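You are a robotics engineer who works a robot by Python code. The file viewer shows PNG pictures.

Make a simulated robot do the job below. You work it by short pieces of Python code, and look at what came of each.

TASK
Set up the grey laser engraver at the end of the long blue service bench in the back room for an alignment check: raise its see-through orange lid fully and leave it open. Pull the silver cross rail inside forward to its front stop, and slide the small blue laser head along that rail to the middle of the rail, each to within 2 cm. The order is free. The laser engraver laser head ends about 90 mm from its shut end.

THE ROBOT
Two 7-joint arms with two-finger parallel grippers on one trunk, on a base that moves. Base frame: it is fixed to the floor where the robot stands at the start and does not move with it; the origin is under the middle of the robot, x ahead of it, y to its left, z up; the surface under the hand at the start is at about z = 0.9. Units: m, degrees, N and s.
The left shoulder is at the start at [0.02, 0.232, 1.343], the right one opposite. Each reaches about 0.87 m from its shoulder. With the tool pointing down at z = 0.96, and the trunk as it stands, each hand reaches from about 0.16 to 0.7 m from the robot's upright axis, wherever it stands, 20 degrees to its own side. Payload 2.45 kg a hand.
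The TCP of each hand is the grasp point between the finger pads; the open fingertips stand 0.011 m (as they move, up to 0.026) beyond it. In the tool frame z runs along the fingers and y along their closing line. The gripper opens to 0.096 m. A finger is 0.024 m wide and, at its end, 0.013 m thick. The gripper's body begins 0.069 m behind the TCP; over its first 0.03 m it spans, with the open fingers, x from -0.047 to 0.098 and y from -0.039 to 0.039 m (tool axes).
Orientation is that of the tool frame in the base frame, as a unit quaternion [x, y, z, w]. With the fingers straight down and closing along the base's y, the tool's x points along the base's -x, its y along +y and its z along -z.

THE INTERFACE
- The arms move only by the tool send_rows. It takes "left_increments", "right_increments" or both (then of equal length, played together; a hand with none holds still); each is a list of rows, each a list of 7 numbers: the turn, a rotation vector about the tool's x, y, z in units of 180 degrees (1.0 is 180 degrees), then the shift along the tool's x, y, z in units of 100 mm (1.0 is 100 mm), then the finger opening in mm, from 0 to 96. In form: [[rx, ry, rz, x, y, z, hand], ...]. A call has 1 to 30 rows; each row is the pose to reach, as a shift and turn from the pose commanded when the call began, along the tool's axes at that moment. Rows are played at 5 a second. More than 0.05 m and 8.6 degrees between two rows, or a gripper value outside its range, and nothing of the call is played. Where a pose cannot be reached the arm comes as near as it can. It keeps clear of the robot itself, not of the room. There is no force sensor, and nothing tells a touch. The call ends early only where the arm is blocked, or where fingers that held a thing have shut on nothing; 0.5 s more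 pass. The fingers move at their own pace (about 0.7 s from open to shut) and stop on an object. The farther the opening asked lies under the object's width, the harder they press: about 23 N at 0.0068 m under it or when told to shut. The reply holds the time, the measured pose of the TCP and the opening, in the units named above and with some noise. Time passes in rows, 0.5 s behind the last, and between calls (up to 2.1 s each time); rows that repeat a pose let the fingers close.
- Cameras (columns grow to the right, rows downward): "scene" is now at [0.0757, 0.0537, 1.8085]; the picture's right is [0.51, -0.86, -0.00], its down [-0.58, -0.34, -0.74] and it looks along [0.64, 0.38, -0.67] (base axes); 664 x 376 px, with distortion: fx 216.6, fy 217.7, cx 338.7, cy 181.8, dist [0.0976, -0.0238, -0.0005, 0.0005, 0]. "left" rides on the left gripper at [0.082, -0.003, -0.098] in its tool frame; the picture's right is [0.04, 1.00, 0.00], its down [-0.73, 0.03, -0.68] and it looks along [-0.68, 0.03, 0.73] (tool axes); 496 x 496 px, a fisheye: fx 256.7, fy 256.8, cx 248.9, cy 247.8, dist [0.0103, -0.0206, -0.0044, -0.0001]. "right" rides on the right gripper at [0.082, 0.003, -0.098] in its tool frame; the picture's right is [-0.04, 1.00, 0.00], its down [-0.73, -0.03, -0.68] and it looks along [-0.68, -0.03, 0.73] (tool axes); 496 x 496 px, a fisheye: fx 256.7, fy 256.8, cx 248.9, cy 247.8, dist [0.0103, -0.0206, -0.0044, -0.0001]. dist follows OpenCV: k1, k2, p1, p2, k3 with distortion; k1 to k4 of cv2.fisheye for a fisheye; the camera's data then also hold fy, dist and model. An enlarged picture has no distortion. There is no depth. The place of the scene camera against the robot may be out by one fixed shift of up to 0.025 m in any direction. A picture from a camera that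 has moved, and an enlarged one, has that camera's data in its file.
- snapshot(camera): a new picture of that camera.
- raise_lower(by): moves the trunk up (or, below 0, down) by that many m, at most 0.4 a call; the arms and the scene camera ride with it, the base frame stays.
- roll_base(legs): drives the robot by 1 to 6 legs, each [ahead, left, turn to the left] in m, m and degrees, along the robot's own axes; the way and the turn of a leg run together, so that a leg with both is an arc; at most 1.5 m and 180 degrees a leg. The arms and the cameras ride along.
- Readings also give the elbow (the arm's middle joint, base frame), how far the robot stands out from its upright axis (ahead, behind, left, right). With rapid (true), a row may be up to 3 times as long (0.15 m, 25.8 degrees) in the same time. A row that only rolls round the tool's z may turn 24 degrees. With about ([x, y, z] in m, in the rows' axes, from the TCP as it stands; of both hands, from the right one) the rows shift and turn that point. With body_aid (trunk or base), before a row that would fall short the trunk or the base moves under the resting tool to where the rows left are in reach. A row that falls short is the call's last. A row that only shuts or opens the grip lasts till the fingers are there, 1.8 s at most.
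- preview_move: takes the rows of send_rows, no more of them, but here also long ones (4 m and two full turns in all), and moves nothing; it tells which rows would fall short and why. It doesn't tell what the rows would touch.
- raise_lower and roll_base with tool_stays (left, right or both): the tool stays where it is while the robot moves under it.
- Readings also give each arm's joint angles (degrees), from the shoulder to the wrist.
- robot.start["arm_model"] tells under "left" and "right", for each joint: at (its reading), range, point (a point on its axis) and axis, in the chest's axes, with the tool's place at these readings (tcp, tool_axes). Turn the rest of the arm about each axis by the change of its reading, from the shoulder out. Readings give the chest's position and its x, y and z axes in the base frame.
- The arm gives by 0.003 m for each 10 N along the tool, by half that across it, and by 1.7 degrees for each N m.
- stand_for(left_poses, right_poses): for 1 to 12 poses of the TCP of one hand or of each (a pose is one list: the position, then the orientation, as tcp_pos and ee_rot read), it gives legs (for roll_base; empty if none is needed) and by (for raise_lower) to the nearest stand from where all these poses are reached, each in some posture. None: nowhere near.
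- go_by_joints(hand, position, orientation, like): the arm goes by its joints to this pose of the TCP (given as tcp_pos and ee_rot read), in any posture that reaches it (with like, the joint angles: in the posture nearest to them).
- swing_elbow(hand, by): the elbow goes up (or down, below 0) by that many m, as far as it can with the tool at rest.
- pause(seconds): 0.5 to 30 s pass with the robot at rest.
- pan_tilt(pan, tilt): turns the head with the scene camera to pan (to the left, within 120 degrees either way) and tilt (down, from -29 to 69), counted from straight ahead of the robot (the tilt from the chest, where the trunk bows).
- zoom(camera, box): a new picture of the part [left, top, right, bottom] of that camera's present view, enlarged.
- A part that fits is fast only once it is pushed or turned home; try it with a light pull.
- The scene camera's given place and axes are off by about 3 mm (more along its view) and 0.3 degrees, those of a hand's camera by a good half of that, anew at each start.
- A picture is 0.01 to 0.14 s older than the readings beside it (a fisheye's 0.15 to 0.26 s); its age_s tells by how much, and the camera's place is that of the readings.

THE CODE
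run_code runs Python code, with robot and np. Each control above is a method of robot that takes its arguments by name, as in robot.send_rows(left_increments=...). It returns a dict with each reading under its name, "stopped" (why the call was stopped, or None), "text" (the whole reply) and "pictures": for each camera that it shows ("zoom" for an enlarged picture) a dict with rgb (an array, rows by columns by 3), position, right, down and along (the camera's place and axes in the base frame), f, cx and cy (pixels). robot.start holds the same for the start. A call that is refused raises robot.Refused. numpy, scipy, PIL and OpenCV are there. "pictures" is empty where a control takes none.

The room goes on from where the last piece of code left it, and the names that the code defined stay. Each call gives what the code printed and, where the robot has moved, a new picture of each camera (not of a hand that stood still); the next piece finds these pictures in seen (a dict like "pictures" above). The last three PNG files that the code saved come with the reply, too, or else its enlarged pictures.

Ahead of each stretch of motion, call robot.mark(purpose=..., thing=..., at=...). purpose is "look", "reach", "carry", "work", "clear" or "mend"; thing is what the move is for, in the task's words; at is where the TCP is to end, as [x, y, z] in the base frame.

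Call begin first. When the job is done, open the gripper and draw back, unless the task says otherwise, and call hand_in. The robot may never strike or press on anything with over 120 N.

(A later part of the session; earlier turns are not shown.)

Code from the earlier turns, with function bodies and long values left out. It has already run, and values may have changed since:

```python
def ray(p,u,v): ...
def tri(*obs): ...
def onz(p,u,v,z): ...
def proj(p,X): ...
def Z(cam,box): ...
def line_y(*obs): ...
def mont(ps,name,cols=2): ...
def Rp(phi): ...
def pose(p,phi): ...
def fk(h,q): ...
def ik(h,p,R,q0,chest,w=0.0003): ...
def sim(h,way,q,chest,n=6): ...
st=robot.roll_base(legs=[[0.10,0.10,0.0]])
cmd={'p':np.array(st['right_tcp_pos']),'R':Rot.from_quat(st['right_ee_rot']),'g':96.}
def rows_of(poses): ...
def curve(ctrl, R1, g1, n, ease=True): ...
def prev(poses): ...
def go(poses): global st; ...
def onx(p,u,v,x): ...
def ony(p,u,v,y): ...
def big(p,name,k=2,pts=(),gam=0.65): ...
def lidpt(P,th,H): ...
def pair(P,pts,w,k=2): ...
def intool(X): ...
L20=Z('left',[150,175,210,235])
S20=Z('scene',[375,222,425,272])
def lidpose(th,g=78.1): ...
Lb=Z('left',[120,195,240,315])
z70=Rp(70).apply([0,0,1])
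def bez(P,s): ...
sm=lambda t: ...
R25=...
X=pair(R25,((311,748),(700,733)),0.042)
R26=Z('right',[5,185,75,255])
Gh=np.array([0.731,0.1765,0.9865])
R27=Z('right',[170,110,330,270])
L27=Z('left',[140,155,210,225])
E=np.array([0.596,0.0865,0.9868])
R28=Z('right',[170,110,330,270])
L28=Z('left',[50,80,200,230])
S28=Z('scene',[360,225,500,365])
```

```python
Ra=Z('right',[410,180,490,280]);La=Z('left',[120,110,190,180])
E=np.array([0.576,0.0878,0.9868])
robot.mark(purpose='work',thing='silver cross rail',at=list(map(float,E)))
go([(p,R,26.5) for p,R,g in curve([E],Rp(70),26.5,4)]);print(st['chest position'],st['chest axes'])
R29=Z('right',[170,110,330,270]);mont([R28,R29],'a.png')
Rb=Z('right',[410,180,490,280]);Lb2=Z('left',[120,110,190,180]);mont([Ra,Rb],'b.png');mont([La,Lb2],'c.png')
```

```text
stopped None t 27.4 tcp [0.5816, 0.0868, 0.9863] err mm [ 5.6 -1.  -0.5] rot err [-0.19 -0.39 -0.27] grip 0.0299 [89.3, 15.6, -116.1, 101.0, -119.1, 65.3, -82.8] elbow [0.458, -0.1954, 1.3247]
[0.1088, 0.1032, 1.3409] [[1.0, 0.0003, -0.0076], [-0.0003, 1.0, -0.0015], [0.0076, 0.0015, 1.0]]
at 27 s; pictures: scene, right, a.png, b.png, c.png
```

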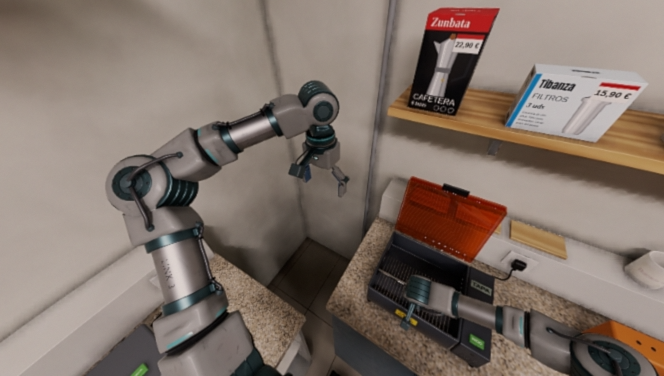

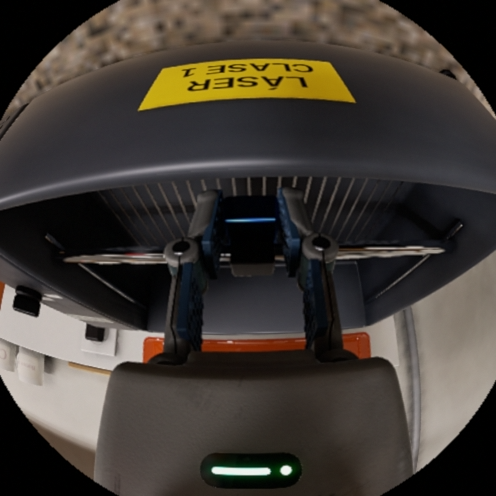

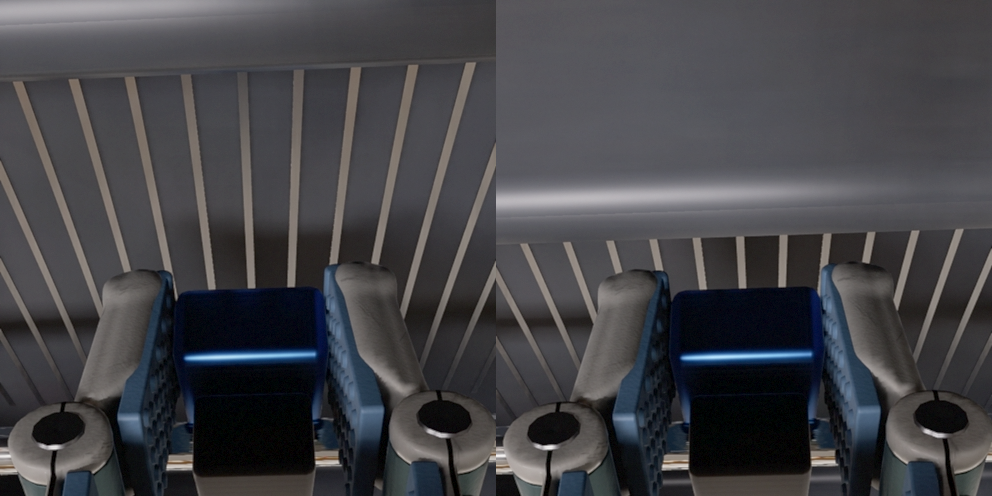

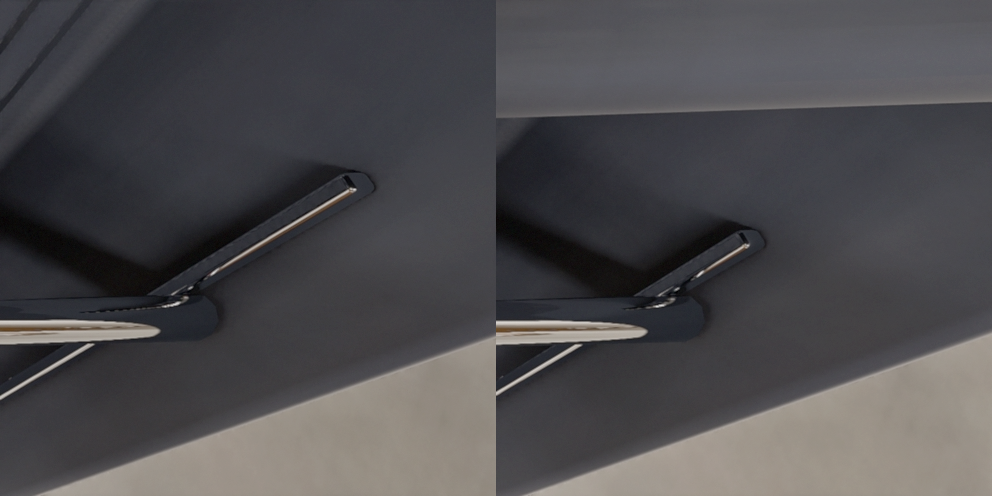

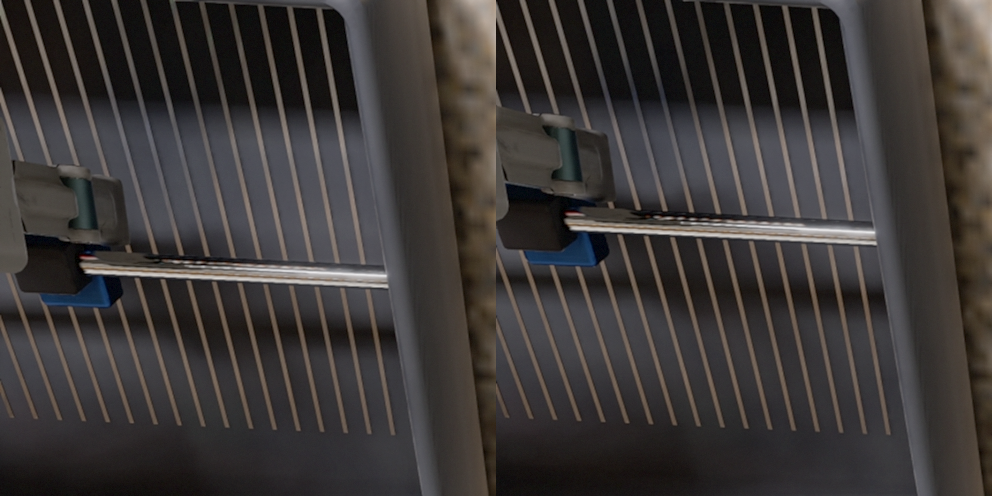

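```python
E=np.array([0.50,0.02,1.19])
robot.mark(purpose='clear',thing='blue laser head',at=list(map(float,E)))
p0=cmd['p'].copy()
cv=curve([p0-0.12*z70,E],Rp(70),96,9)
ps=[(p0,cmd['R'],48)]+[(p,R,min(96,48+8*(i+1))) for i,(p,R,g) in enumerate(cv)]
go(ps)
L30=Z('left',[40,80,200,240]);S30=Z('scene',[355,170,515,370]);L31=Z('left',[120,195,240,315])
big(L30,'a.png');big(S30,'b.png');mont([Lb,L31],'c.png')
```

```text
stopped None t 30.8 tcp [0.4991, 0.0199, 1.1914] err mm [-0.9 -0.1  1.4] rot err [ 0.13 -0.04 -0.09] grip 0.0962 [111.6, 33.4, -103.6, 128.9, -97.3, 79.2, -83.7] elbow [0.4037, -0.2967, 1.4484]
at 31 s; pictures: scene, right, a.png, b.png, c.png
```

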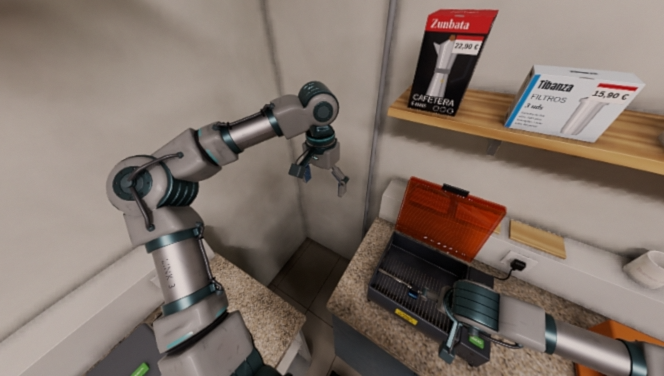

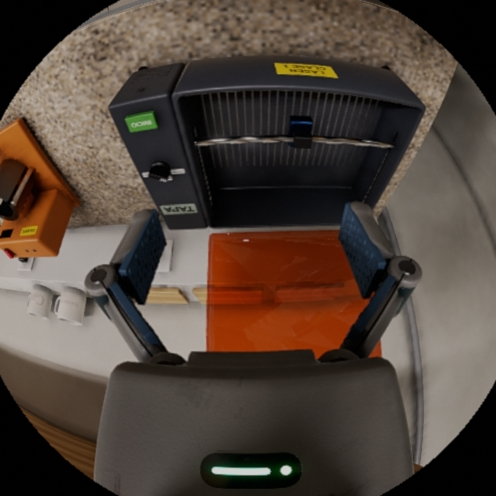

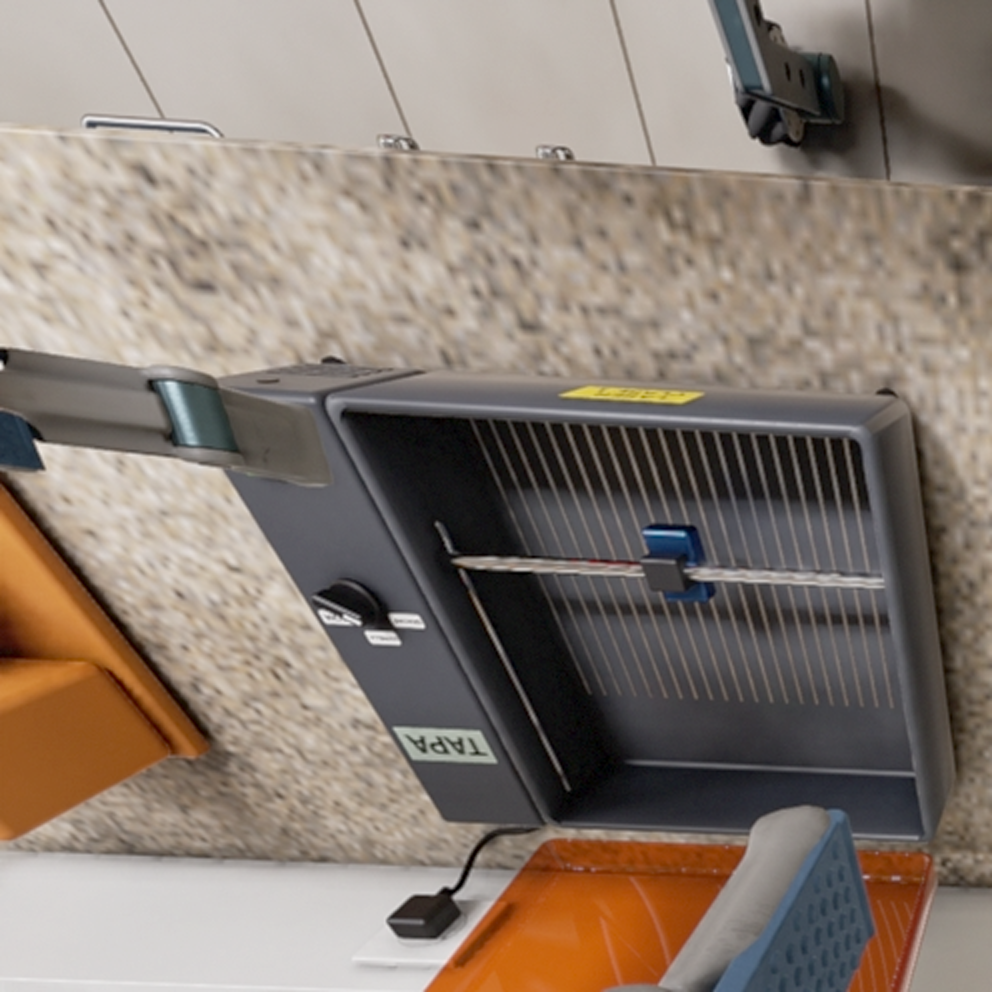

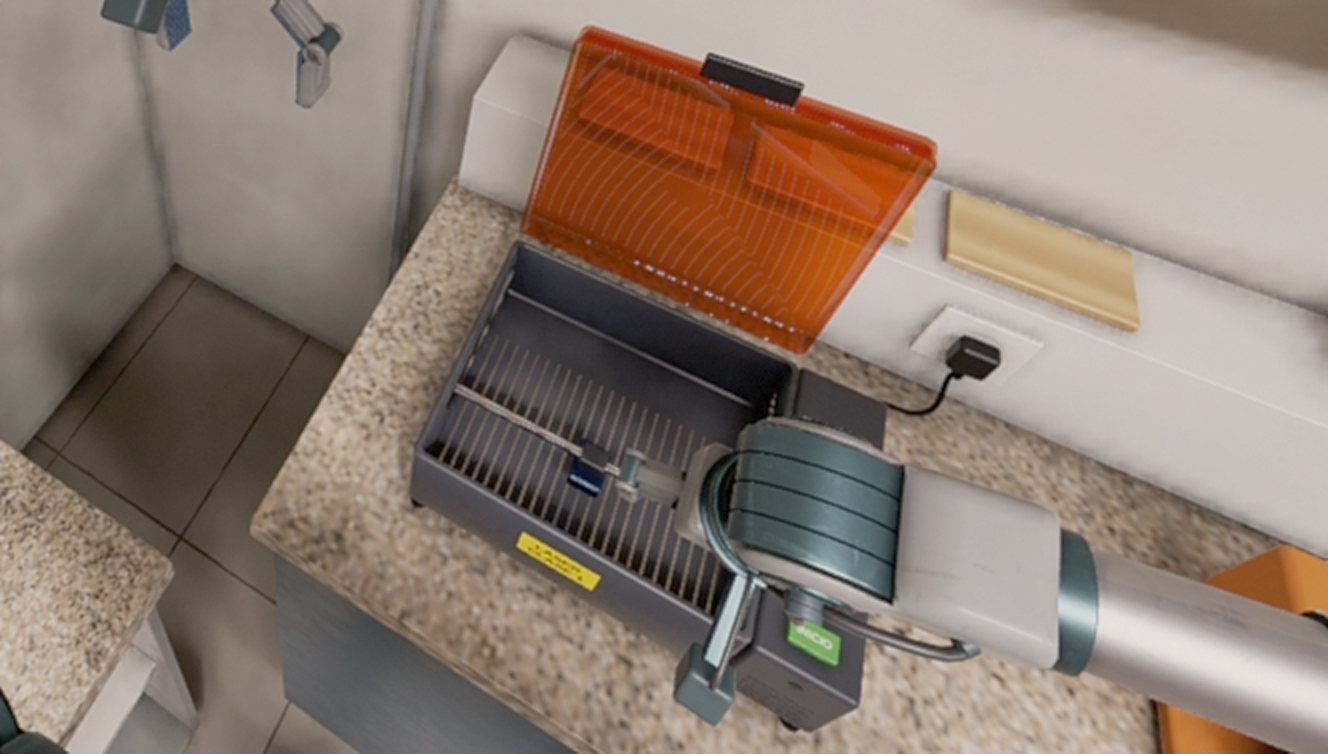

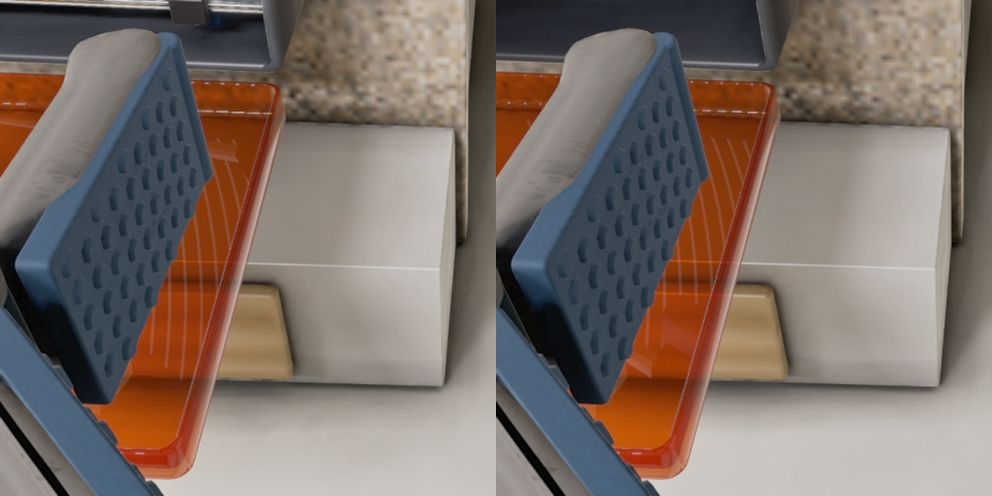

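```python
pr=seen['right']
a,b=onz(pr,194,144,0.989),onz(pr,394,146,0.989);print('rail ends',a,b,'middle',(a+b)/2)
print('head',onz(pr,302.5,143,0.998),onz(L30,662/2,576/2,0.998),'at start',onz(L20,203/2,338/2,0.998))
print('rail x',onz(L30,400,578/2,0.989),'while pulled to stop',onz(Lb2,300,231,0.989))
print('label',onz(L30,704/2,393/2,0.942))
```

```text
rail ends [ 0.6044 -0.0545  0.989 ] [0.6041 0.2251 0.989 ] middle [0.60425 0.0853  0.989  ]
head [0.6026 0.0862 0.998 ] [0.6053 0.0878 0.998 ] at start [0.7527 0.1782 0.998 ]
rail x [0.6059 0.1714 0.989 ] while pulled to stop [0.6051 0.1915 0.989 ]
label [0.5159 0.1209 0.942 ]
at 31 s; pictures: none, as the robot has not moved
```

Request:
hand_in()

```text
Handed in.
```

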